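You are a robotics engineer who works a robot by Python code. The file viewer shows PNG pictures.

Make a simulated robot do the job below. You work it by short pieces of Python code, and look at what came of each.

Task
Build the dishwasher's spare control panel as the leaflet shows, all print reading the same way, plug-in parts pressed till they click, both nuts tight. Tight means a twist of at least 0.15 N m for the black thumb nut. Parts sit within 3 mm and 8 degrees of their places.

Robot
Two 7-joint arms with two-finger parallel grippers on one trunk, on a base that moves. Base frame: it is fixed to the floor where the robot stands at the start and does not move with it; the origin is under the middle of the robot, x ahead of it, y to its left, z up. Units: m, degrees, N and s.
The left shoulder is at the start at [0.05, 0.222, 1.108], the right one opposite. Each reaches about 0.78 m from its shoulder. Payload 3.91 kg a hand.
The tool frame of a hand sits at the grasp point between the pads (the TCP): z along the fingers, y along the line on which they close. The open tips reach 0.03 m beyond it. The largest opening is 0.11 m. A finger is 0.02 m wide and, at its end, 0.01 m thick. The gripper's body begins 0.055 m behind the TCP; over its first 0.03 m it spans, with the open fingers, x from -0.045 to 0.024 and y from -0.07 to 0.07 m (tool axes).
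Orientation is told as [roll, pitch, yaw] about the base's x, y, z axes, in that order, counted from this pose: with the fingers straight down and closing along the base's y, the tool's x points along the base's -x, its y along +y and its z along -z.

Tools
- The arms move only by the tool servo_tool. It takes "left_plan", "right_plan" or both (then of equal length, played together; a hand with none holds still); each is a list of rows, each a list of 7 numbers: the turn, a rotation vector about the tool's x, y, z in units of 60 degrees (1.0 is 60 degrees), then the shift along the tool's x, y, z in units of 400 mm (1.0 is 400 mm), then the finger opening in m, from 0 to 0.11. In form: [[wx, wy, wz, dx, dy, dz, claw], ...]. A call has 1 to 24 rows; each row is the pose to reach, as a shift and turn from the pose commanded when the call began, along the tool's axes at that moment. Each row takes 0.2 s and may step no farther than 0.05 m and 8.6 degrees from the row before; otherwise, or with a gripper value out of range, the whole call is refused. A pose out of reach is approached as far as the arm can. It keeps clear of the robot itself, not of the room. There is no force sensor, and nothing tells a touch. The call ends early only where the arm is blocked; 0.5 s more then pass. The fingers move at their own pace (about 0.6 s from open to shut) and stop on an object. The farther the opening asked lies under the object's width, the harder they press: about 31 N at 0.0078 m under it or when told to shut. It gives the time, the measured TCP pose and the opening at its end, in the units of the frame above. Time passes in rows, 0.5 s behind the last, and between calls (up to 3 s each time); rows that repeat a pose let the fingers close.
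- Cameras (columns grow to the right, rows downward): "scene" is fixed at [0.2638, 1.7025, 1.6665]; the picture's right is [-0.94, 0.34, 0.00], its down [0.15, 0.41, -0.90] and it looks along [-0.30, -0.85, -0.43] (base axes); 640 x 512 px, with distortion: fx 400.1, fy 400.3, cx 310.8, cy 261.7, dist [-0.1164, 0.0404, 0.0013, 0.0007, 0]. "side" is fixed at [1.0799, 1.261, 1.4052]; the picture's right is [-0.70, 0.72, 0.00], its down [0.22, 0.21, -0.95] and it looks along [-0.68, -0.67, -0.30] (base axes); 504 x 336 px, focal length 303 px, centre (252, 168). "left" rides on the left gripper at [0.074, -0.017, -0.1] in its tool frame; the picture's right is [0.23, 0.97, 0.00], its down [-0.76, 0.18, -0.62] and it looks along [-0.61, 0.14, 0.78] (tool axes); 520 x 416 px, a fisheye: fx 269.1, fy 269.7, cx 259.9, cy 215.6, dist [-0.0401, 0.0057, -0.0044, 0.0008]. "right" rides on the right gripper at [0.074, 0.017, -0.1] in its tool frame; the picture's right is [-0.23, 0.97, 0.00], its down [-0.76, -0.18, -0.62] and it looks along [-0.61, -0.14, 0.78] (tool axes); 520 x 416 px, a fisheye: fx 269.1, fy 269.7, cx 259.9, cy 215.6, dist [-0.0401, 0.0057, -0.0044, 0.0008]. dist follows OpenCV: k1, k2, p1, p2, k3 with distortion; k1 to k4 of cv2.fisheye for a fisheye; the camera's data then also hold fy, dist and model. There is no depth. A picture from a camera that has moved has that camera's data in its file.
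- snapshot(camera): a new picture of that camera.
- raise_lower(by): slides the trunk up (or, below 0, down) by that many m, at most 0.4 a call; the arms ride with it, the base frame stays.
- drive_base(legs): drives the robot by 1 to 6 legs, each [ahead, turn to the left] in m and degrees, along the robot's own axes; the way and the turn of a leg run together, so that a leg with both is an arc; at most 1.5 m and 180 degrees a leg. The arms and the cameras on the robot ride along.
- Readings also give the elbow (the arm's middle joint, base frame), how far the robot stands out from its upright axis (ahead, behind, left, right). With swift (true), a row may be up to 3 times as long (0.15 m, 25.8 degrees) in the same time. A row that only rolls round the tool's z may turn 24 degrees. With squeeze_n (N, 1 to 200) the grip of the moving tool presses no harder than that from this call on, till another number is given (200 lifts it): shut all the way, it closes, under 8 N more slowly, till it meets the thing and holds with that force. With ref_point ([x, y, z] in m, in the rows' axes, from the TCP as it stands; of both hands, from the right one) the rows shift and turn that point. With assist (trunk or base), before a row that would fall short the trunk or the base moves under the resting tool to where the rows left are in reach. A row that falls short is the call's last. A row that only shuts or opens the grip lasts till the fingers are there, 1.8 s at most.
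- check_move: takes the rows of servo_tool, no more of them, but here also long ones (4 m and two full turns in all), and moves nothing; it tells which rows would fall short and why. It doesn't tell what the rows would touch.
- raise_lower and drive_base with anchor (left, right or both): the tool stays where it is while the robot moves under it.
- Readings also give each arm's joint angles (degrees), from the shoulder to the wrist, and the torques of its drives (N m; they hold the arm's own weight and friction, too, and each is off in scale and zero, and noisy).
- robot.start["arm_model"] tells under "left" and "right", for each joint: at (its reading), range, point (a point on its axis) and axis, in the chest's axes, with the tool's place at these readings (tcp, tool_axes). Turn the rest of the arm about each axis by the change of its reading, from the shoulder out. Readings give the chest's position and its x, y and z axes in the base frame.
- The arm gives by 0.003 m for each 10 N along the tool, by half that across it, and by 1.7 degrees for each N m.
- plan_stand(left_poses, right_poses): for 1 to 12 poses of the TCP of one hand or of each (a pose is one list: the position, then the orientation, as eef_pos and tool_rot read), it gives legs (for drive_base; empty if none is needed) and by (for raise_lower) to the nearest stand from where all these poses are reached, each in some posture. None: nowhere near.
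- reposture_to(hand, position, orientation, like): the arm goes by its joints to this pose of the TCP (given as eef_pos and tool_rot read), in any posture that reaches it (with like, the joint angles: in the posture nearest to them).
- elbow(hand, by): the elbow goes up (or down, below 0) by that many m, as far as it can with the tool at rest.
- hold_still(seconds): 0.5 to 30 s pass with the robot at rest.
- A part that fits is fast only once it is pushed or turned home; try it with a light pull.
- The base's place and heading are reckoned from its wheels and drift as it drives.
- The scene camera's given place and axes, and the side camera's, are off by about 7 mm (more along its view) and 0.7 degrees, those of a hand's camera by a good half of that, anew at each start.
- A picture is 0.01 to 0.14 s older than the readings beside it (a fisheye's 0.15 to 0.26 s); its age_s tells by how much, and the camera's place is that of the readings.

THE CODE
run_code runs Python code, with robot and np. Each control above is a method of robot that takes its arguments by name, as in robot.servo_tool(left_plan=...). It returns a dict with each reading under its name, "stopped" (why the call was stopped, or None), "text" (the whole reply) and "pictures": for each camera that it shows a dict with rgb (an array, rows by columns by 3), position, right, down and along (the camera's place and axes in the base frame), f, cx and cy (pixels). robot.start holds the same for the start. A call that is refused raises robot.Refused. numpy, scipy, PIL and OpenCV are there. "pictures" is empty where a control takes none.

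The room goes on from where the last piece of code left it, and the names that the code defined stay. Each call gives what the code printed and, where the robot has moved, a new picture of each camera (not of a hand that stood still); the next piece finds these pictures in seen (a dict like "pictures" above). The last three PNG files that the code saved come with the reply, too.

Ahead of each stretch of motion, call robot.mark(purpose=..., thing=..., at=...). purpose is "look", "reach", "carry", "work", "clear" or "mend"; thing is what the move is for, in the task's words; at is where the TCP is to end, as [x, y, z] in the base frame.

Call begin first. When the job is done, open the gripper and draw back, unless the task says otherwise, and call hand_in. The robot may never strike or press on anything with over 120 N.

Request:
begin()

```text
The code runs in /workdir/runs/start0.
t: 0.0
left_eef_pos: [0.4042, -0.0104, 1.0974]
left_tool_rot: [0.1, 0.1, 0.1]
left_grip_width: 0.1101
left_joint angles: [116.7, 11.3, -89.8, 84.9, -64.3, 97.4, -104.6]
left_joint torques: [11.53, 1.3, 6.39, -1.99, -0.04, 0.12, -0.17]
left_elbow: [0.3151, 0.2596, 1.2416]
right_eef_pos: [0.2647, -0.3824, 1.1585]
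right_tool_rot: [0.0, 0.0, 0.1]
right_grip_width: 0.1099
right_joint angles: [20.7, 116.1, 12.5, 111.9, 127.9, -109.6, 26.6]
right_joint torques: [4.07, 7.88, 3.72, -3.62, -0.02, 0.03, -0.01]
right_elbow: [0.0219, -0.4904, 1.2416]
trunk travel left (down, up): [-0.35, 0.132]
robot x, y, heading: [0.0026, 0.0047, -0.2]
stands out: [0.449, 0.293, 0.316, 0.559]
chest position: [0.0016, 0.0006, 1.108]
chest axes: [[1.0, 0.0, 0.0], [0.0, 1.0, 0.0], [0.0, 0.0, 1.0]]
at 0 s; pictures: scene, right, left, side
```

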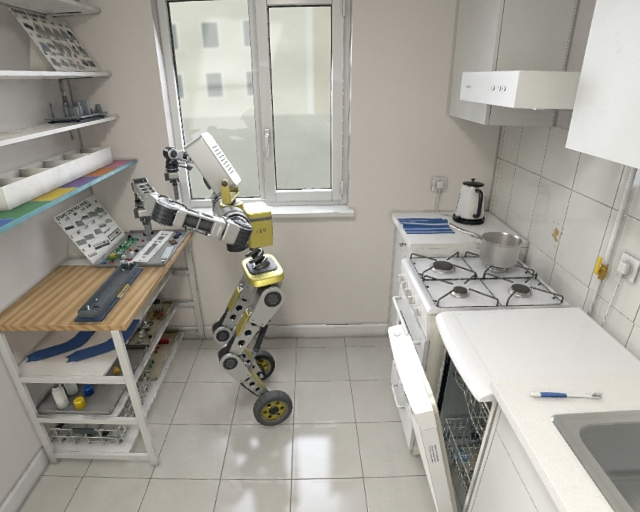

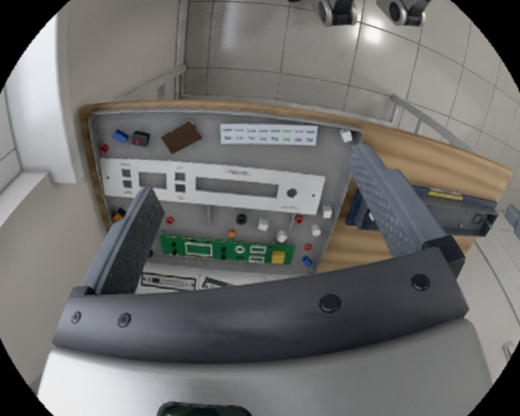

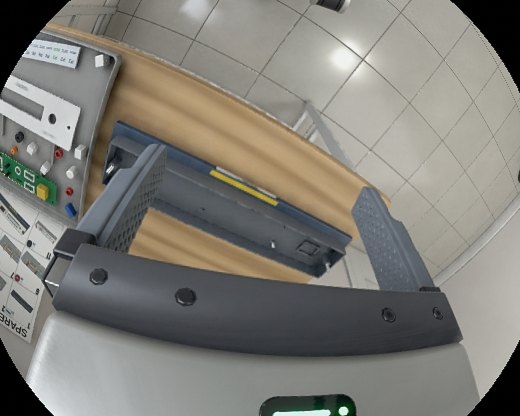

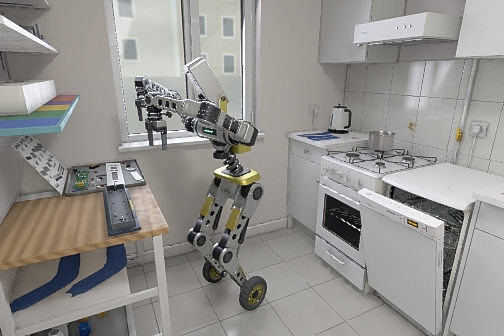

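```python
import numpy as np, cv2
from PIL import Image
print(robot.start.keys())
for k,v in robot.start['pictures'].items():
    print(k,{a:(b if a!='rgb' else b.shape) for a,b in v.items()})
print(robot.start['arm_model'])
def crop(p,box,s,name):
    im=Image.fromarray(p['rgb'] if isinstance(p,dict) else p).crop(box)
    im=im.resize((int(im.width*s),int(im.height*s)),Image.LANCZOS); im.save(name)
P=robot.start['pictures']
crop(P['scene'],(0,160,220,360),5,'a.png')
crop(P['right'],(70,80,370,320),4,'b.png')
crop(P['side'],(0,110,200,270),5,'c.png')
```

```text
dict_keys(['stopped', 'text', 't', 'left_eef_pos', 'left_tool_rot', 'left_grip_width', 'left_joint angles', 'left_joint torques', 'left_elbow', 'right_eef_pos', 'right_tool_rot', 'right_grip_width', 'right_joint angles', 'right_joint torques', 'right_elbow', 'trunk travel left (down, up)', 'robot x, y, heading', 'stands out', 'chest position', 'chest axes', 'pictures', 'arm_model'])
scene {'position': array([0.2638, 1.7025, 1.6665]), 'right': array([-0.9416,  0.3368,  0.    ]), 'down': array([ 0.146 ,  0.4081, -0.9012]), 'along': array([-0.3036, -0.8485, -0.4334]), 'f': 400.1, 'cx': 310.8, 'cy': 261.7, 'fy': 400.3, 'dist': array([-0.1164,  0.0404,  0.0013,  0.0007,  0.    ]), 'model': 'radial', 'age_s': 0.028, 'rgb': (512, 640, 3)}
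right {'position': array([ 0.1929, -0.3646,  1.2605]), 'right': array([0.2266, 0.974 , 0.0017]), 'down': array([ 0.7607, -0.178 ,  0.6242]), 'along': array([ 0.6083, -0.14  , -0.7812]), 'f': 269.1, 'cx': 259.9, 'cy': 215.6, 'fy': 269.7, 'dist': array([-0.0401,  0.0057, -0.0044,  0.0008]), 'model': 'fisheye', 'age_s': 0.223, 'rgb': (416, 520, 3)}
left {'position': array([ 0.3294, -0.0259,  1.1961]), 'right': array([-0.2282,  0.9736, -0.0016]), 'down': array([0.7605, 0.1793, 0.624 ]), 'along': array([ 0.6078,  0.1412, -0.7814]), 'f': 269.1, 'cx': 259.9, 'cy': 215.6, 'fy': 269.7, 'dist': array([-0.0401,  0.0057, -0.0044,  0.0008]), 'model': 'fisheye', 'age_s': 0.218, 'rgb': (416, 520, 3)}
side {'position': array([1.0799, 1.261 , 1.4052]), 'right': array([-0.6984,  0.7158,  0.    ]), 'down': array([ 0.2154,  0.2101, -0.9537]), 'along': array([-0.6826, -0.666 , -0.3009]), 'f': 302.6, 'cx': 252.0, 'cy': 168.0, 'age_s': 0.046, 'rgb': (336, 504, 3)}
{'left': {'at': [116.69, 11.29, -89.78, 84.86, -64.29, 97.45, -104.56], 'range': [[-66.0, 170.0], [-23.0, 147.0], [-147.0, 147.0], [2.0, 144.0], [-164.0, 164.0], [-115.0, 115.0], [-172.0, 172.0]], 'point': [[0.05, 0.1578, 0.0], [0.05, 0.2222, 0.0], [0.1282, 0.2397, 0.0393], [0.3142, 0.2609, 0.1329], [0.3545, 0.1781, 0.1535], [0.4036, -0.0097, 0.1791], [0.4037, -0.0098, 0.1241]], 'axis': [[0.0, -1.0, 0.0], [-0.4492, 0.0, 0.8935], [-0.8762, -0.1957, -0.4405], [0.4498, -0.0038, -0.8931], [-0.2509, 0.9592, -0.1304], [0.9674, 0.2531, 0.0004], [-0.0006, 0.0007, 1.0]], 'slides': [False, False, False, False, False, False, False], 'tcp': [0.4037, -0.0098, -0.0109], 'tool_axes': [[-1.0, -0.0018, -0.0006], [-0.0018, 1.0, -0.0007], [0.0006, -0.0007, -1.0]]}, 'right': {'at': [20.71, 116.11, 12.48, 111.92, 127.9, -109.56, 26.63], 'range': [[-66.0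, 170.0], [-23.0, 147.0], [-147.0, 147.0], [2.0, 144.0], [-164.0, 164.0], [-115.0, 115.0], [-172.0, 172.0]], 'point': [[0.05, -0.1578, 0.0], [0.05, -0.2222, 0.0], [0.0361, -0.3024, 0.0368], [0.0206, -0.4876, 0.1331], [0.1016, -0.4645, 0.1755], [0.2664, -0.3816, 0.2411], [0.2664, -0.3815, 0.1861]], 'axis': [[0.0, -1.0, 0.0], [-0.9354, 0.0, -0.3537], [-0.1557, -0.8979, 0.4117], [-0.5123, 0.4297, 0.7436], [0.8417, 0.4234, 0.3351], [0.4495, -0.8933, -0.0003], [0.0002, 0.0004, -1.0]], 'slides': [False, False, False, False, False, False, False], 'tcp': [0.2664, -0.3815, 0.0511], 'tool_axes': [[-1.0, -0.0014, -0.0002], [-0.0014, 1.0, 0.0004], [0.0002, 0.0004, -1.0]]}}
at 0 s; pictures: a.png, b.png, c.png
```

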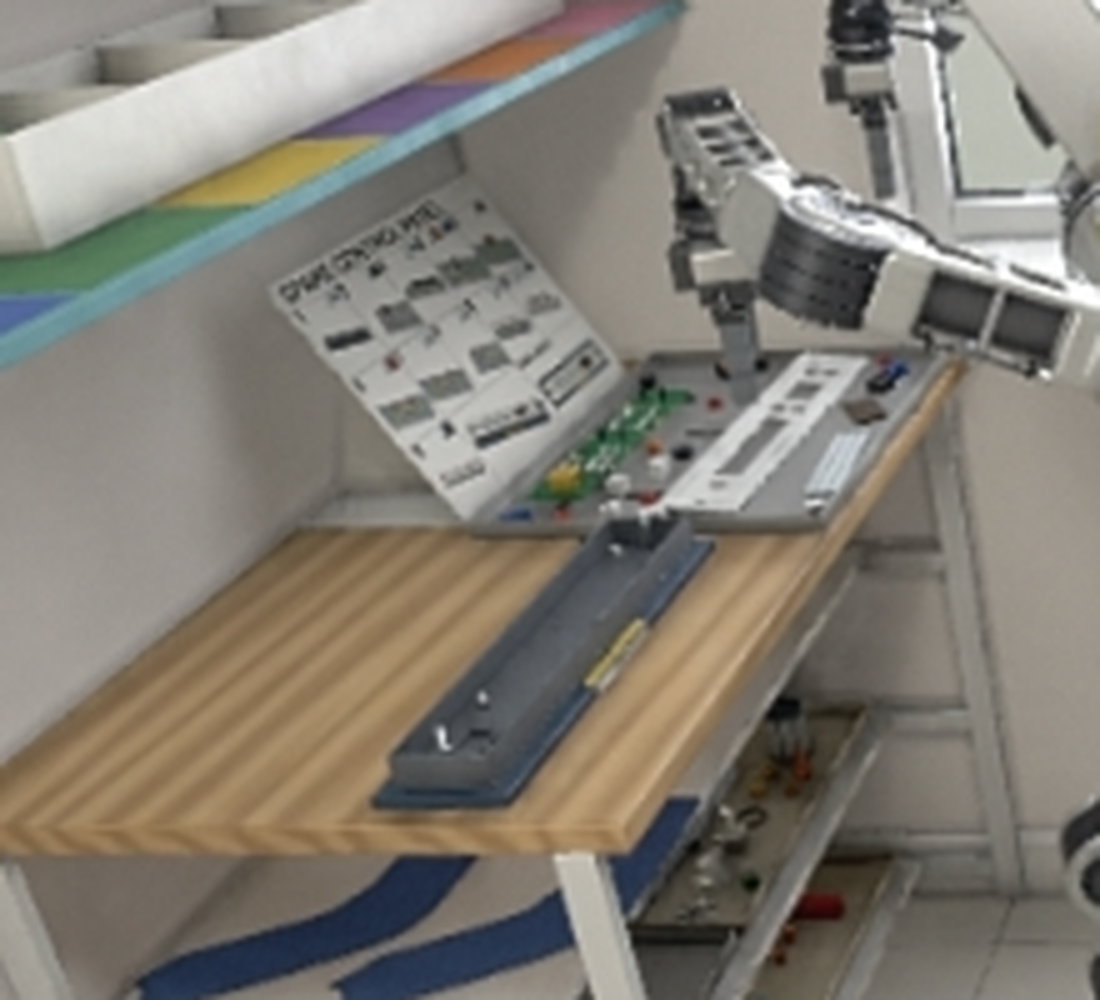

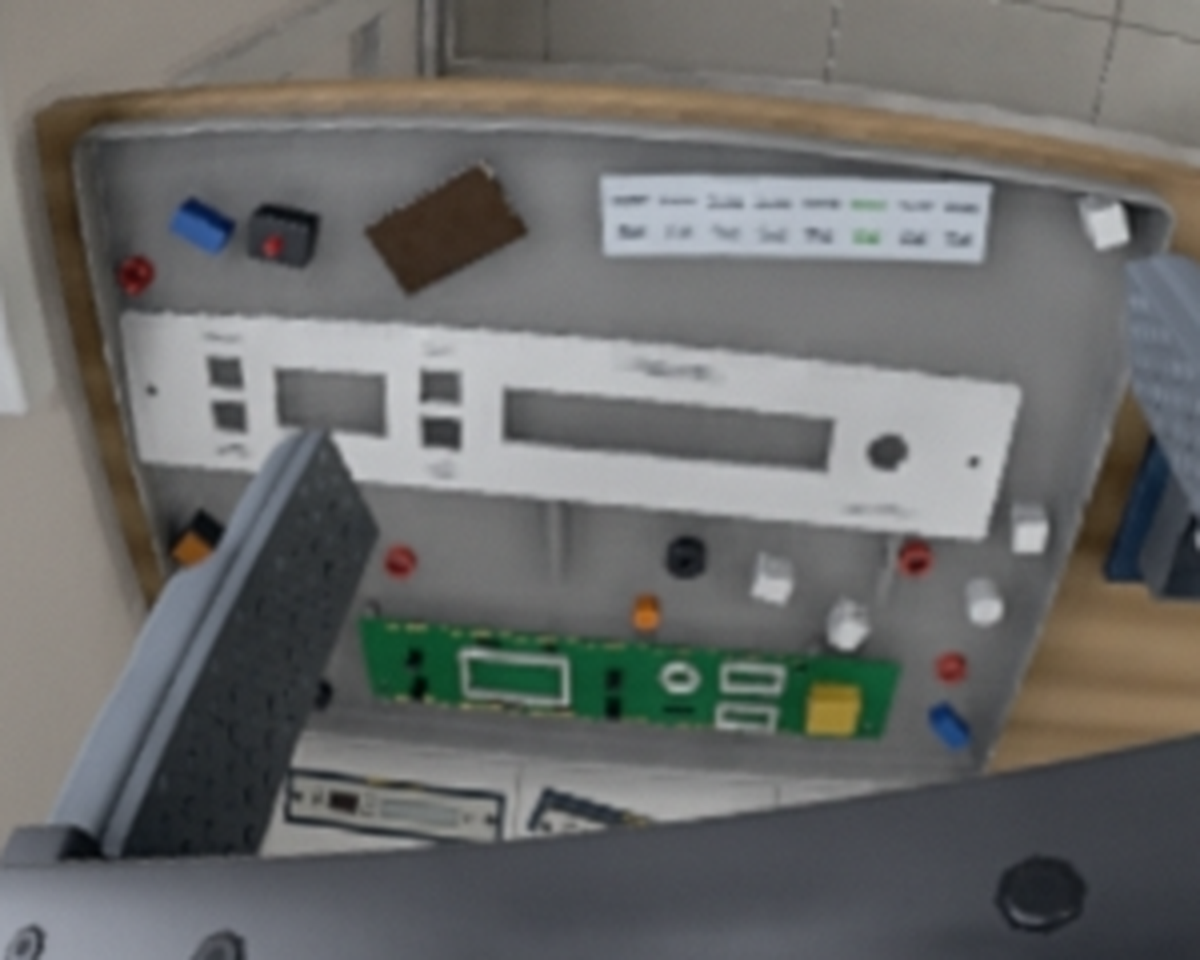

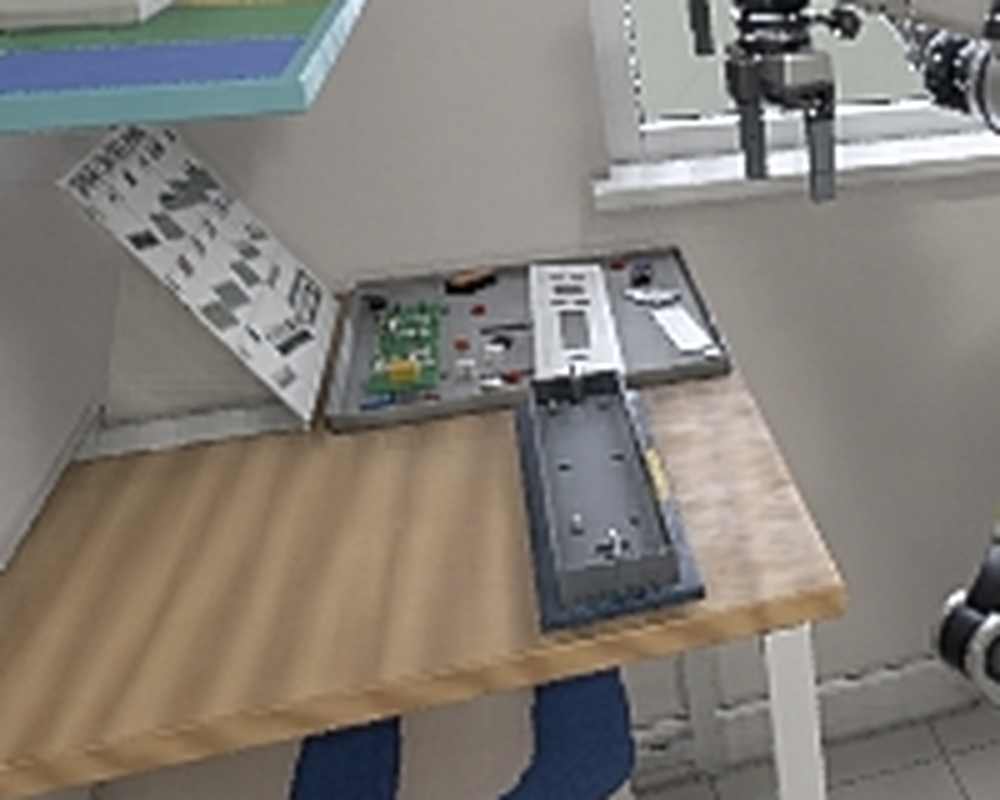

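```python
from scipy.spatial.transform import Rotation as Rot
from scipy.optimize import least_squares
import pickle
def Kof(p): return np.array([[p['f'],0,p['cx']],[0,p.get('fy',p['f']),p['cy']],[0,0,1.]])
def Rof(p):
    R=np.array([p['right'],p['down'],p['along']],float)
    u,s,vt=np.linalg.svd(R); return u@vt
def proj(p,X):
    X=np.atleast_2d(np.array(X,float)); c=(X-p['position'])@Rof(p).T
    m=p.get('model')
    if m=='fisheye':
        r=np.hypot(c[:,0],c[:,1]); th=np.arctan2(r,c[:,2]); k=p['dist']
        td=th*(1+k[0]*th**2+k[1]*th**4+k[2]*th**6+k[3]*th**8)
        s=td/np.maximum(r,1e-12); x=c[:,0]*s;y=c[:,1]*s
    else:
        x=c[:,0]/c[:,2];y=c[:,1]/c[:,2]
        if m=='radial':
            k1,k2,p1,p2,k3=p['dist']; r2=x*x+y*y; f=1+k1*r2+k2*r2**2+k3*r2**3
            x,y=x*f+2*p1*x*y+p2*(r2+2*x*x), y*f+p1*(r2+2*y*y)+2*p2*x*y
    return np.c_[x*p['f']+p['cx'],y*p.get('fy',p['f'])+p['cy']]
def ray(p,uv):
    uv=np.atleast_2d(np.array(uv,float)); m=p.get('model')
    x=(uv[:,0]-p['cx'])/p['f']; y=(uv[:,1]-p['cy'])/p.get('fy',p['f'])
    if m=='fisheye':
        td=np.hypot(x,y); th=td.copy(); k=p['dist']
        for i in range(20): th=td/(1+k[0]*th**2+k[1]*th**4+k[2]*th**6+k[3]*th**8)
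        s=np.sin(th)/np.maximum(td,1e-12); c=np.c_[x*s,y*s,np.cos(th)]
    elif m=='radial':
        n=cv2.undistortPoints(uv.reshape(-1,1,2),Kof(p),np.array(p['dist'])).reshape(-1,2); c=np.c_[n,np.ones(len(n))]
    else: c=np.c_[x,y,np.ones(len(x))]
    d=c@Rof(p); return d/np.linalg.norm(d,axis=1)[:,None]
def onz(p,uv,z):
    d=ray(p,uv); t=(z-p['position'][2])/d[:,2]; return p['position']+d*t[:,None]
def tri(obs):
    A=np.zeros((3,3));b=np.zeros(3)
    for p,uv in obs:
        d=ray(p,uv)[0]; M=np.eye(3)-np.outer(d,d); A+=M;b+=M@p['position']
    X=np.linalg.solve(A,b)
    return X,[np.round(proj(p,X)[0]-uv,1) for p,uv in obs]
np.set_printoptions(precision=4,suppress=True,linewidth=160)
S,D,R0,L0=P['scene'],P['side'],P['right'],P['left']
sc=lambda u,v:(u/5-.5,160+v/5-.5)
sd=lambda u,v:(u/5-.5,110+v/5-.5)
rr=lambda u,v:(70+u/4-.5,80+v/4-.5)
print('bench corner',tri([(S,sc(628,822)),(D,sd(843,585))]))
print('leaf TL',tri([(S,sc(268,284)),(D,sd(57,182))]))
print('leaf BL',tri([(S,sc(463,520)),(D,sd(309,427))]))
print('leaf BR',tri([(S,sc(626,370)),(D,sd(340,300))]))
print('yellow',tri([(S,sc(564,476)),(D,sd(404,370)),(R0,rr(833,712))]))
print('tray corner',tri([(S,sc(825,520)),(D,sd(730,362)),(R0,rr(1170,205))]))
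print('housing corner',tri([(S,sc(508,800)),(D,sd(703,592))]))
print('housing corner',tri([(S,sc(375,800)),(D,sd(540,627))]))
print('shelf corner',tri([(S,(137,161)),(D,sd(300,80))]))
```

```text
bench corner (array([0.524 , 0.2447, 0.7911]), [array([-0.6, -3.3]), array([1.2, 3. ])])
leaf TL (array([ 0.8774, -0.4675,  1.0625]), [array([-2.2, -4.4]), array([3. , 4.7])])
leaf BL (array([ 0.7347, -0.4146,  0.7958]), [array([-1.2, -3.6]), array([1.8, 3.6])])
leaf BR (array([ 0.5944, -0.8003,  0.807 ]), [array([-1.5, -4. ]), array([2. , 3.8])])
yellow (array([ 0.6372, -0.4251,  0.8327]), [array([-3.5, -4.6]), array([1.6, 2.8]), array([-0. , -6.2])])
tray corner (array([ 0.3728, -0.2224,  0.8238]), [array([-4. , -3.8]), array([2.1, 2.7]), array([-1.4, -6.2])])
housing corner (array([0.6183, 0.1945, 0.8013]), [array([-0.7, -3.6]), array([1.4, 3.4])])
housing corner (array([0.7282, 0.1495, 0.7963]), [array([-0.8, -3.7]), array([1.5, 3.7])])
shelf corner (array([ 0.48  , -1.3387,  1.0727]), [array([1.7, 6.2]), array([-2.2, -5.9])])
at 0 s; pictures: none, as the robot has not moved
```

```python
def ortho(p,c,w,h,z,res,name=None,ang=0,grid=0.05,ret=False):
    # top view as seen from robot: up = direction ang (from +x), right = its -y
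    a=np.radians(ang); fx=np.array([np.cos(a),np.sin(a),0]); rt=np.array([np.sin(a),-np.cos(a),0])
    W,H=int(w/res),int(h/res)
    uu,vv=np.meshgrid((np.arange(W)-W/2)*res,(np.arange(H)-H/2)*res)
    X=np.array([c[0],c[1],z])+uu.reshape(-1,1)*rt-vv.reshape(-1,1)*fx
    uv=proj(p,X).astype(np.float32)
    im=cv2.remap(p['rgb'],uv[:,0].reshape(H,W),uv[:,1].reshape(H,W),cv2.INTER_CUBIC)
    if name: Image.fromarray(im).save(name)
    return im
a=ortho(R0,(0.55,-0.35),1.2,0.8,0.81,0.001,'a.png')
b=ortho(L0,(0.55,-0.05),1.2,0.8,0.81,0.001,'b.png')
c=ortho(S,(0.65,-0.2),1.4,0.9,0.80,0.0012,'c.png')
```

```text
at 0 s; pictures: a.png, b.png, c.png
```

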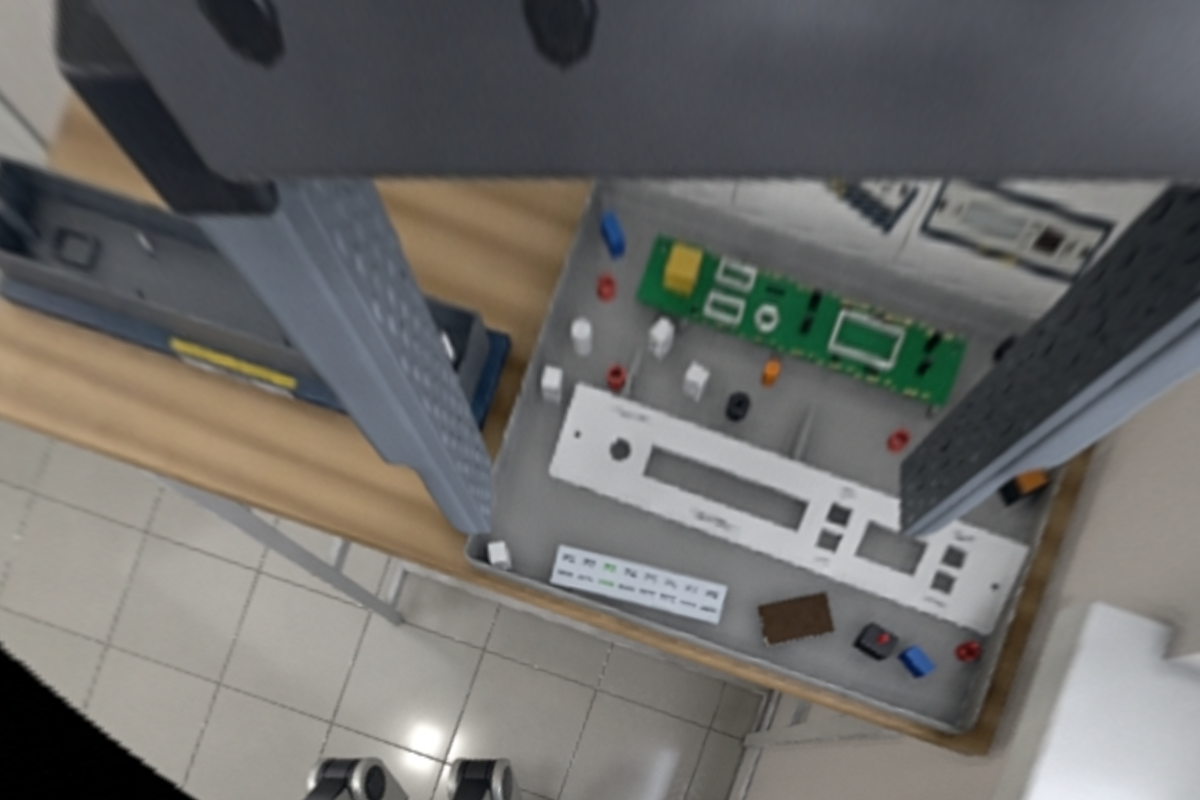

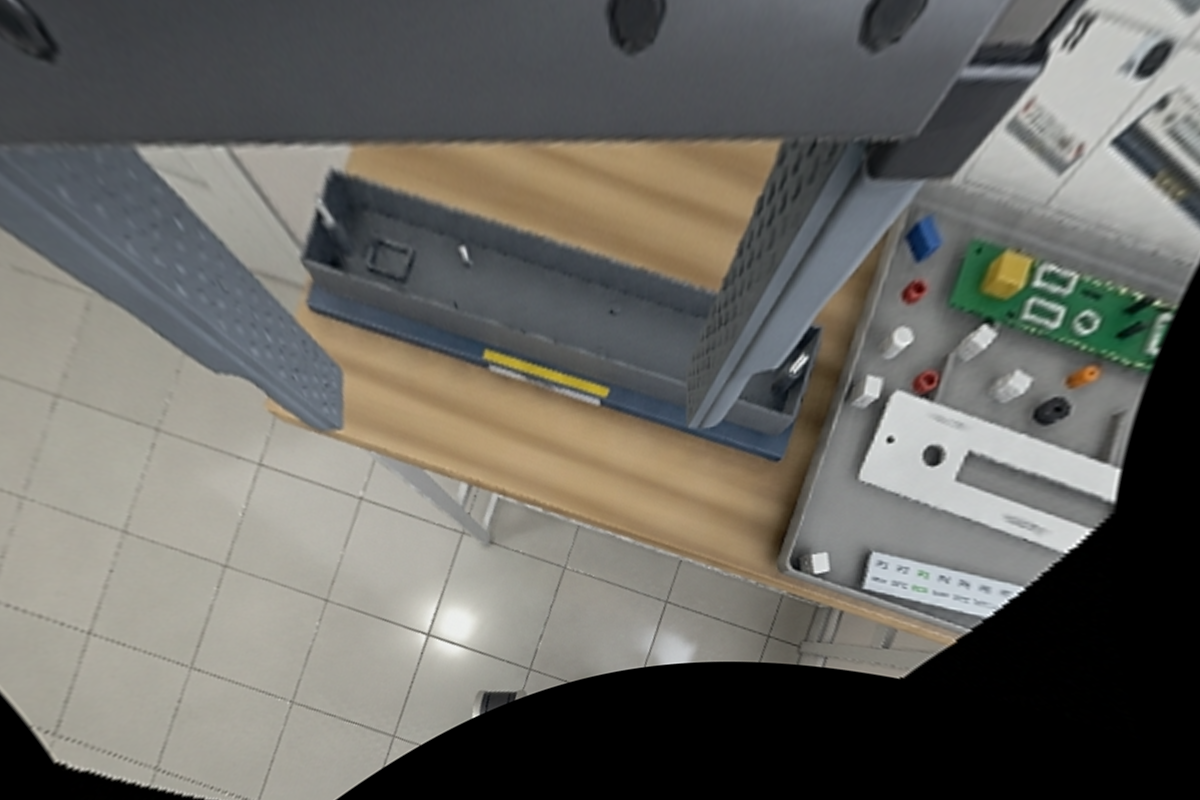

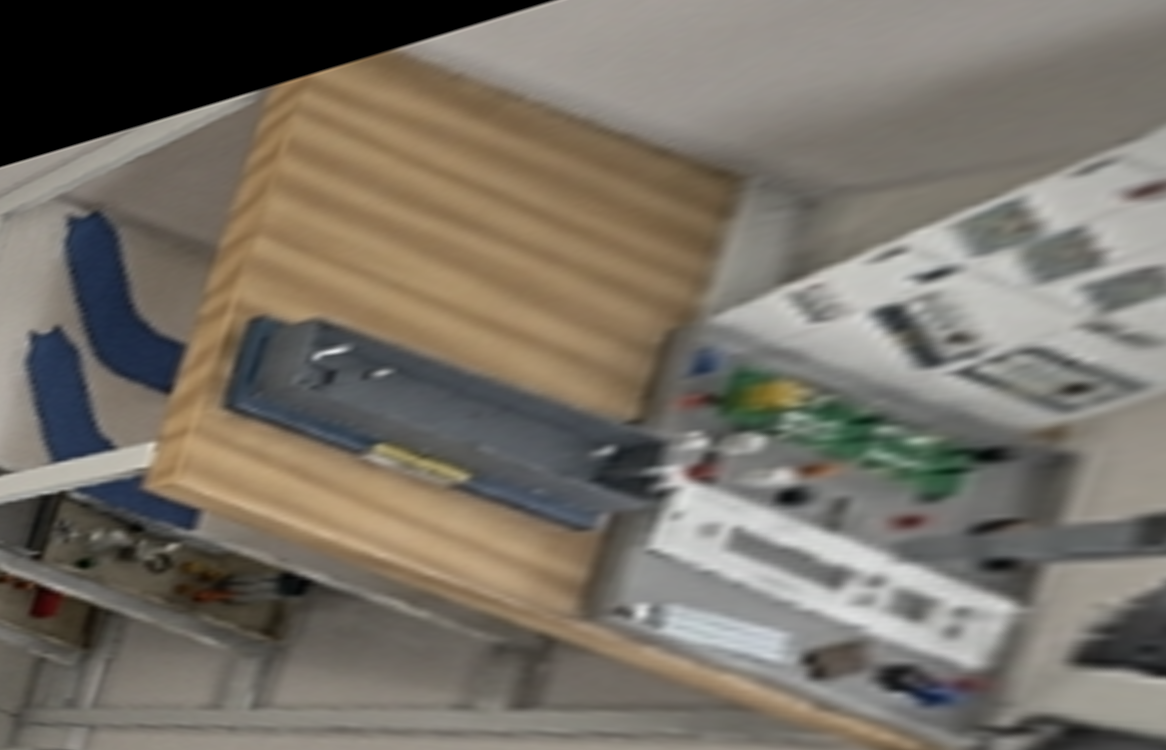

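```python
print('shelf far',tri([(S,(137,160)),(D,(78,96))]))
U=np.array([-np.sin(np.radians(20)),-np.cos(np.radians(20)),0]);V=np.array([np.cos(np.radians(20)),-np.sin(np.radians(20)),0])
X=tri([(S,(137,160)),(D,(78,96))])[0]; print(X@U,X@V)
# leaflet from the left hand picture / scene
RD=np.diag([-1.,1,-1])
def RPY(r,p,y): return Rot.from_euler('xyz',[r,p,y],degrees=True).as_matrix()@RD
def toRPY(R): return Rot.from_matrix(R@RD).as_euler('xyz',degrees=True)
CAMOFF={'left':np.array([.074,-.017,-.1]),'right':np.array([.074,.017,-.1])}
cmd={}
cmd['left']=[np.array([0.4036,-0.0096,1.097]),RPY(0,0,0.1)]
cmd['right']=[np.array([0.2664,-0.3816,1.1594]),RPY(0,0,0.1)]
grip={'left':0.11,'right':0.11}
def mkrow(h,p,R,g):
    p0,R0_=cmd[h]
    return list(Rot.from_matrix(R0_.T@R).as_rotvec()/np.radians(60))+list(R0_.T@(np.array(p)-p0)/0.4)+[float(g)]
Rl=RPY(0,-42,-20); cam=np.array([0.50,-0.49,1.07]); pl=cam-Rl@CAMOFF['right']; print(pl)
print(robot.check_move(right_plan=[mkrow('right',pl,Rl,0.11)])['text'])
crop(S,(150,130,330,440),3.3,'a.png')
crop(D,(120,60,300,336),3.6,'b.png')
crop(L0,(0,150,110,370),5,'c.png')
```

```text
shelf far (array([ 0.4544, -0.8307,  1.2418]), [array([-2.1, -4.4]), array([2.3, 4.3])])
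0.6252144013583343 0.711084184704365
[ 0.6087 -0.5477  1.0452]
every row is in reach
at 0 s; pictures: scene, side, a.png, b.png, c.png
```

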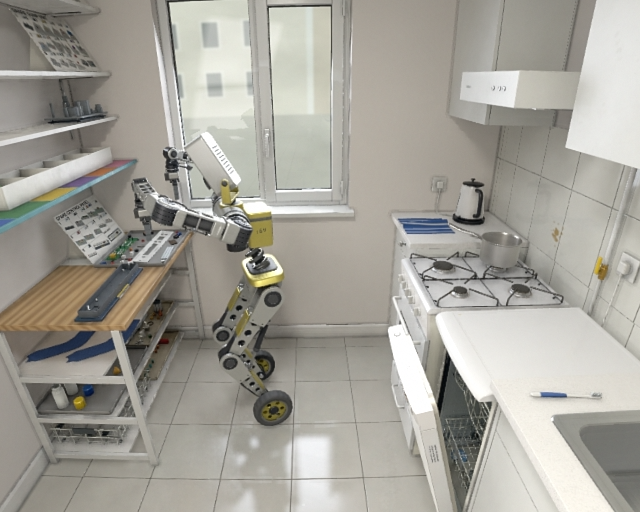

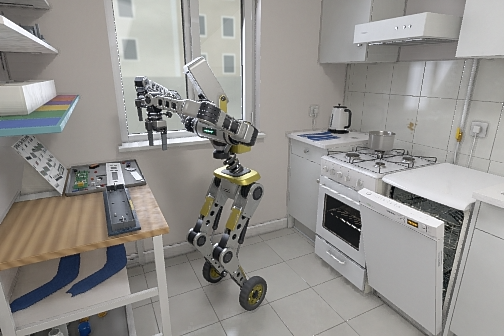

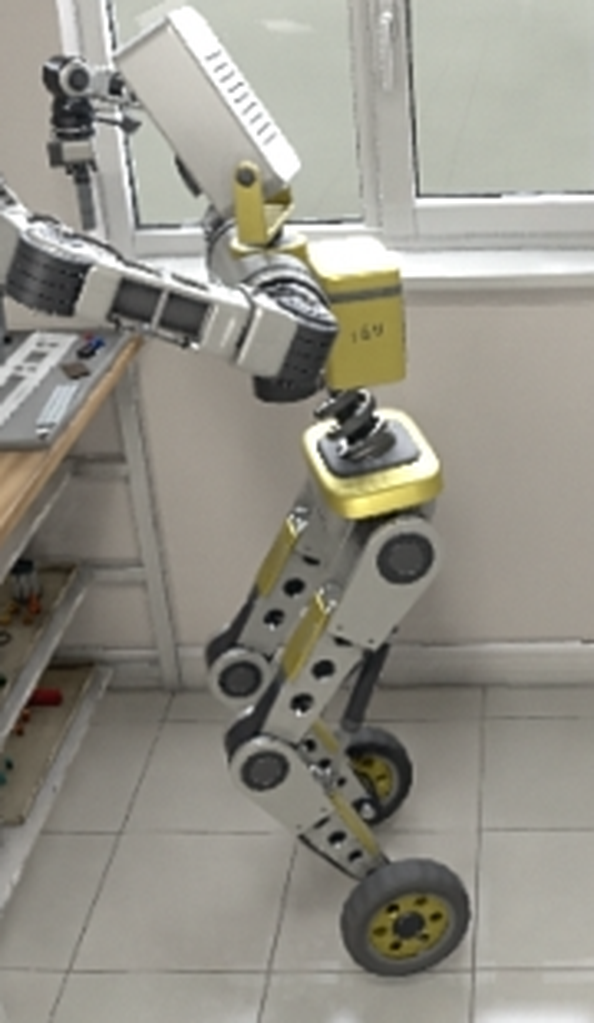

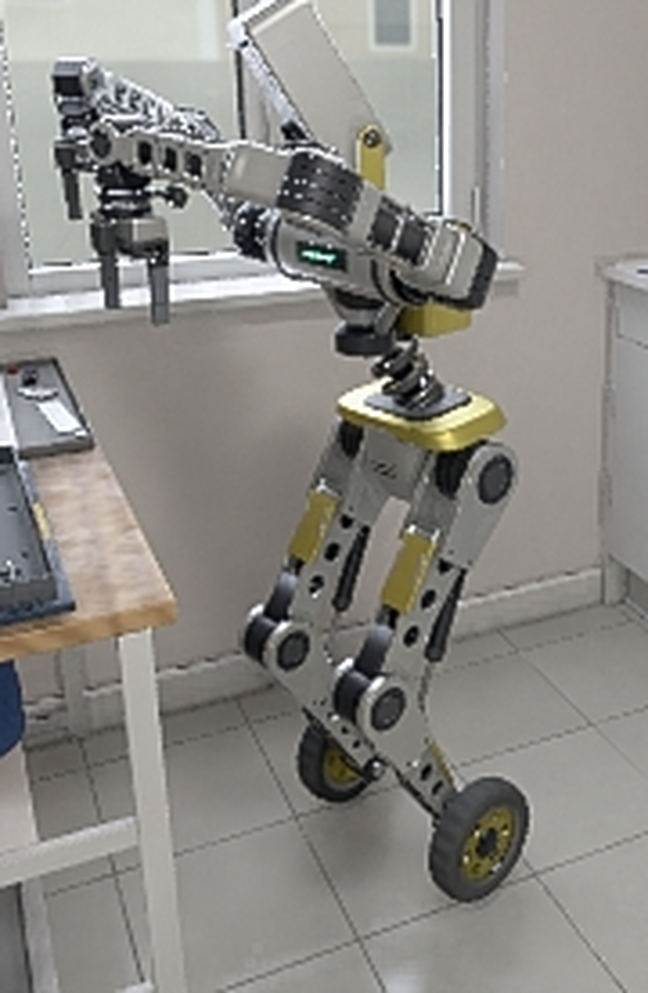

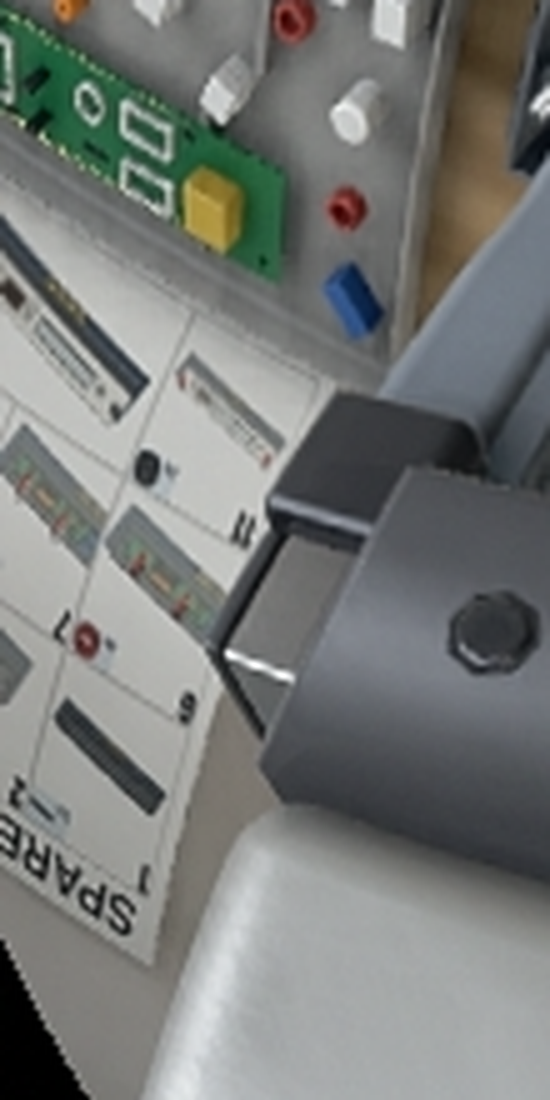

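```python
from scipy.spatial.transform import Slerp
LOG=[]   # all moves
PICS={}  # named pictures
def pathrows(h,wps,g0=None,vmax=0.04,wmax=7.5,ease=True):
    """wps: list of (p,R,g). returns list of (p,R,g) rows, smooth"""
    pts=[(cmd[h][0],cmd[h][1],grip[h] if g0 is None else g0)]+[(np.array(p,float),R,g) for p,R,g in wps]
    L=[0]
    for a,b in zip(pts[:-1],pts[1:]):
        L.append(L[-1]+max(np.linalg.norm(b[0]-a[0])/vmax,np.degrees(Rot.from_matrix(a[1].T@b[1]).magnitude())/wmax,1e-3))
    T=L[-1]
    n=int(np.ceil(T))+(1 if ease and T>1.5 else 0)
    w=np.ones(n)
    if ease and n>=3: w[0]=w[-1]=0.5
    s=np.cumsum(w)/w.sum()*T
    sl=Slerp(L,Rot.from_matrix([q[1] for q in pts]))
    out=[]
    for t in np.minimum(s,T):
        p=np.array([np.interp(t,L,[q[0][i] for q in pts]) for i in range(3)])
        out.append((p,sl([t]).as_matrix()[0],float(np.interp(t,L,[q[2] for q in pts]))))
    return out
def play(plans,**kw):
    n=max(len(v) for v in plans.values())
    plans={h:v+[v[-1]]*(n-len(v)) for h,v in plans.items()}
    for i in range(0,n,24):
        args={h+'_plan':[mkrow(h,*q) for q in v[i:i+24]] for h,v in plans.items()}
        r=robot.servo_tool(**args,**kw)
        for h,v in plans.items():
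            q=v[i:i+24][-1]; cmd[h]=[q[0].copy(),q[1].copy()]; grip[h]=q[2]
        LOG.append(({h:(cmd[h][0].copy(),cmd[h][1].copy()) for h in cmd},{k:v for k,v in r.items() if k!='pictures'}))
        for h in plans:
            print(h,'t',r['t'],'cmd',cmd[h][0],toRPY(cmd[h][1]).round(1),'err mm',((np.array(r[h+'_eef_pos'])-cmd[h][0])*1000).round(1),'rot',r[h+'_tool_rot'],'w',r[h+'_grip_width'])
        if r['stopped']: print('STOPPED',r['stopped'],r['text']); break
    return r
def go(h,wps,vmax=0.04,wmax=7.5,hold=0,**kw):
    rows=pathrows(h,wps,vmax=vmax,wmax=wmax); rows+=[rows[-1]]*hold
    return play({h:rows},**kw)
def snap(h,name=None,n=1):
    p=robot.snapshot(camera=h)['pictures'][h]
    if n>1:
        acc=p['rgb'].astype(float)
        for i in range(n-1): acc+=robot.snapshot(camera=h)['pictures'][h]['rgb']
        p=dict(p); p['rgb']=(acc/n+.5).astype(np.uint8)
    p=dict(p)
    if h in cmd: p['cmd']=(cmd[h][0].copy(),cmd[h][1].copy()); p['hand']=h
    if name: PICS[name]=p
    return p
for h,p in (('right',R0),('left',L0)):
    p['cmd']=(cmd[h][0].copy(),cmd[h][1].copy()); p['hand']=h; PICS[h[0]+'0']=p
Rl=RPY(0,-46,-17); cam=np.array([0.49,-0.50,1.03]); pl=cam-Rl@CAMOFF['right']; print(pl,pl@V,(pl-0.19*Rl[:,2]),(pl-0.19*Rl[:,2])@V)
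print(robot.check_move(right_plan=[mkrow('right',pl,Rl,0.11)])['text'])
robot.mark(purpose='look',thing='leaflet',at=list(pl))
r=go('right',[(pl,Rl,0.11)])
print(r['text'])
p=snap('right','r1')
print(p['position']-(pl+Rl@CAMOFF['right']))
Image.fromarray(p['rgb'][::-1,::-1]).resize((1300,1040),Image.LANCZOS).save('a.png')
```

```text
[ 0.603  -0.5523  1.0138] 0.7555188351508811 [ 0.4723 -0.5124  1.1458] 0.6190315808237805
every row is in reach
right t 2.9 cmd [ 0.603  -0.5523  1.0138] [  0. -46. -17.] err mm [-0.5  2.1 -0.5] rot [0.2, -45.8, -17.2] w 0.1099
t: 2.9
left_eef_pos: [0.4043, -0.0104, 1.0974]
left_tool_rot: [0.1, 0.0, 0.1]
left_grip_width: 0.1101
left_joint angles: [116.6, 11.3, -89.8, 85.0, -64.4, 97.3, -104.5]
left_joint torques: [11.02, 1.2, 6.07, -1.88, -0.01, 0.07, -0.16]
left_elbow: [0.3133, 0.2609, 1.243]
right_eef_pos: [0.6025, -0.5502, 1.0133]
right_tool_rot: [0.2, -45.8, -17.2]
right_grip_width: 0.1099
right_joint angles: [-50.1, 124.0, 27.5, 65.8, 106.4, -31.1, 20.7]
right_joint torques: [11.96, 6.81, 4.55, -4.15, -0.08, 0.74, 0.01]
right_elbow: [0.1946, -0.4622, 1.2065]
right joints allow a turn about the tool's z of: [180.0, -190.0]
trunk travel left (down, up): [-0.35, 0.132]
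robot x, y, heading: [0.0026, 0.0047, -0.2]
stands out: [0.649, 0.293, 0.316, 0.621]
chest position: [0.0002, 0.0, 1.1087]
chest axes: [[1.0, 0.0, 0.0], [0.0, 1.0, -0.0001], [0.0, 0.0001, 1.0]]
[0.0001 0.0031 0.    ]
at 3 s; pictures: scene, right, side, a.png
```

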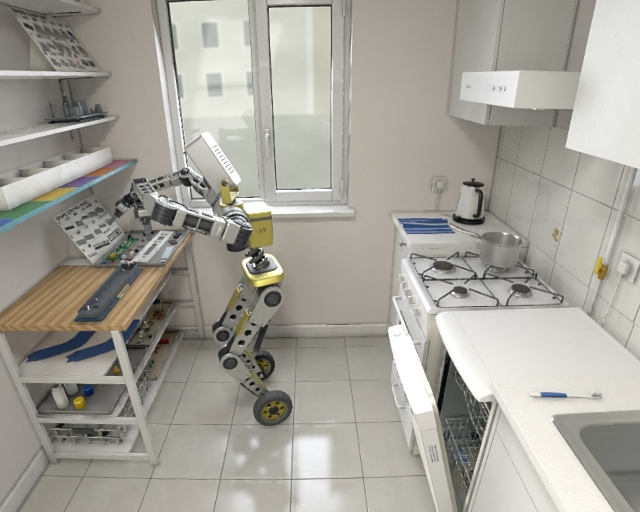

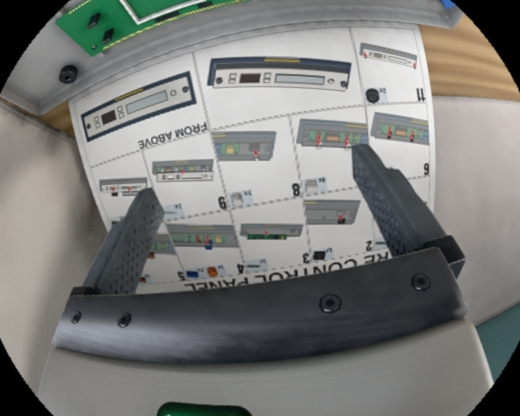

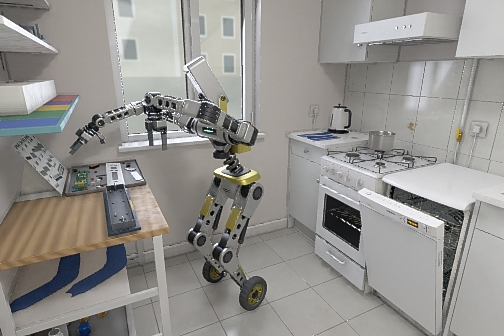

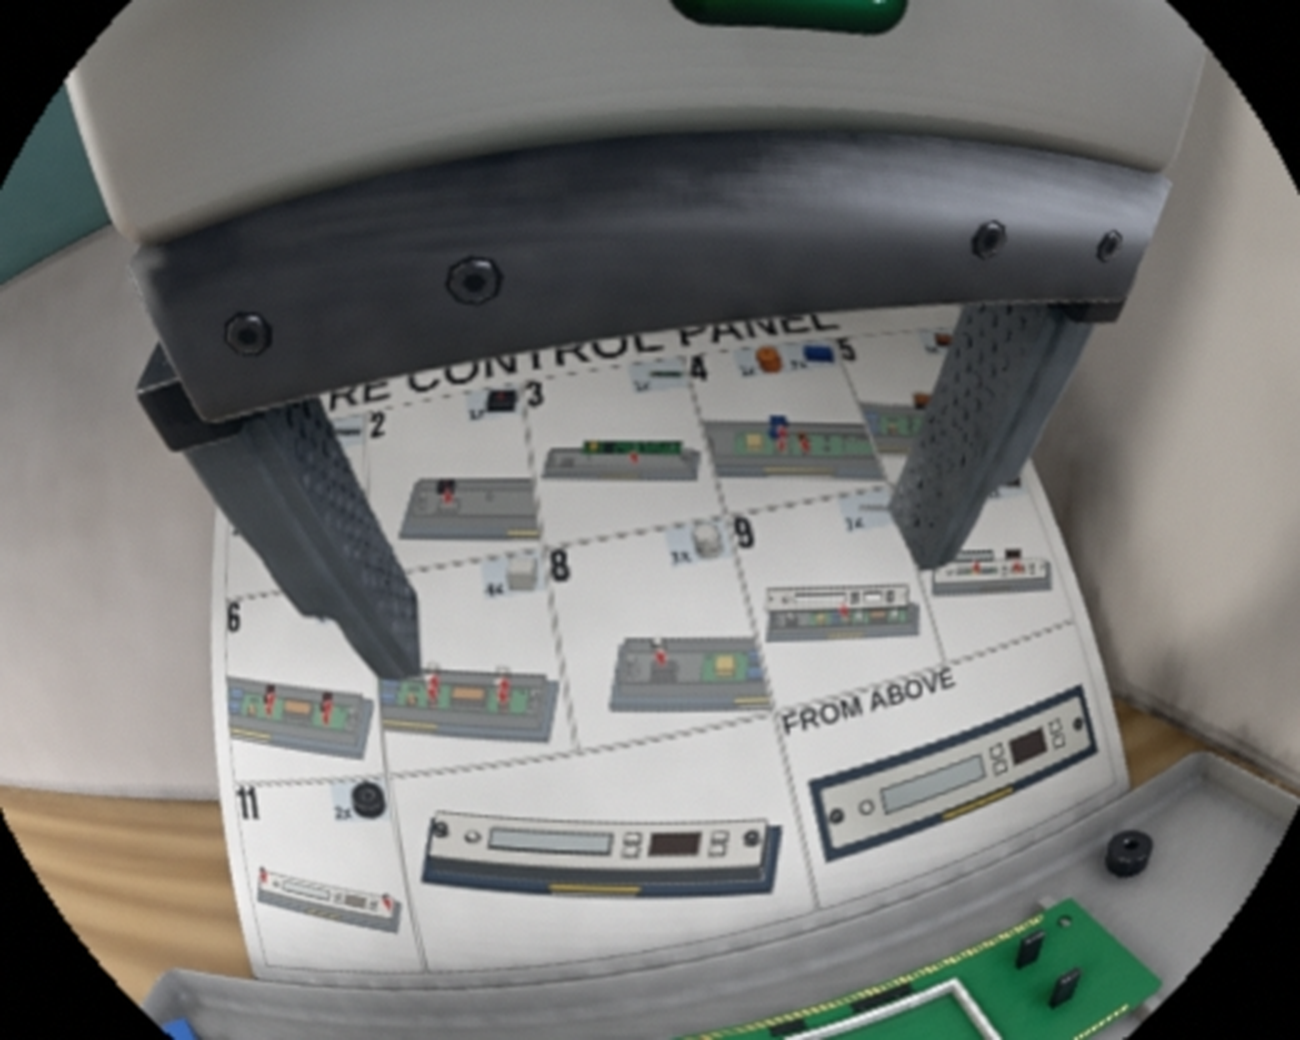

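```python
p=snap('right','r1',n=8)
fl=lambda u,v:(519-(u/2.5-.3),415-(v/2.5-.3))
# grid points (col,row): row 3 = bottom
gp={(1,3):(426,969),(3,3):(818,908),(1,2):(390,777),(2,2):(578,750),(3,2):(774,714),(4,2):(944,663),(5,2):(1076,622),(2,1):(546,547),(3,1):(729,514),(2,0):(524,384),(3,0):(688,355),(1,0):(368,413),(0,2):(234,786),(0,1):(227,598)}
keys=list(gp); uv=np.array([fl(*gp[k]) for k in keys])
def leafpts(x,k):
    R=Rot.from_rotvec(x[3:6]).as_matrix(); k=np.array(k,float)
    return x[:3]+np.outer(k[:,0]*0.08,R[:,0])+np.outer(k[:,1]*x[6],R[:,1])
Ri=np.c_[U,-0.5*V-np.array([0,0,.866]),np.cross(U,-0.5*V-np.array([0,0,.866]))]
x0=np.r_[0.85,-0.45,1.02,Rot.from_matrix(Ri).as_rotvec(),0.085]
s=least_squares(lambda x:(proj(p,leafpts(x,keys))-uv).ravel(),x0); xl=s.x; print(xl,np.abs(s.fun).max()); print(Rot.from_rotvec(xl[3:6]).as_matrix())
print(leafpts(xl,[(0,0),(5,0),(0,3),(5,3)]))
def leafview(p,c0,c1,r0,r1,pxcell,name=None,x=None):
    x=xl if x is None else x
    W=int((c1-c0)*pxcell);H=int((r1-r0)*pxcell*x[6]/0.08)
    cc,rr_=np.meshgrid(np.linspace(c0,c1,W),np.linspace(r0,r1,H))
    uv=proj(p,leafpts(x,np.c_[cc.ravel(),rr_.ravel()])).astype(np.float32)
    im=cv2.remap(p['rgb'],uv[:,0].reshape(H,W),uv[:,1].reshape(H,W),cv2.INTER_LANCZOS4)
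    if name: Image.fromarray(im).save(name)
    return im
_=leafview(p,-.1,5.1,-.3,3.1,280,'a.png')
_=leafview(p,0,5,2,3,330,'b.png')
_=leafview(p,0,3,1,2,520,'c.png')
```

```text
[ 0.857  -0.4379  1.0617 -1.3189  1.8843 -1.0922  0.0863] 1.702290720075041
[[-0.3375 -0.4601  0.8212]
 [-0.9413  0.1732 -0.2897]
 [-0.0089 -0.8708 -0.4915]]
[[ 0.857  -0.4379  1.0617]
 [ 0.722  -0.8144  1.0582]
 [ 0.7378 -0.393   0.8362]
 [ 0.6029 -0.7695  0.8327]]
at 3 s; pictures: a.png, b.png, c.png
```

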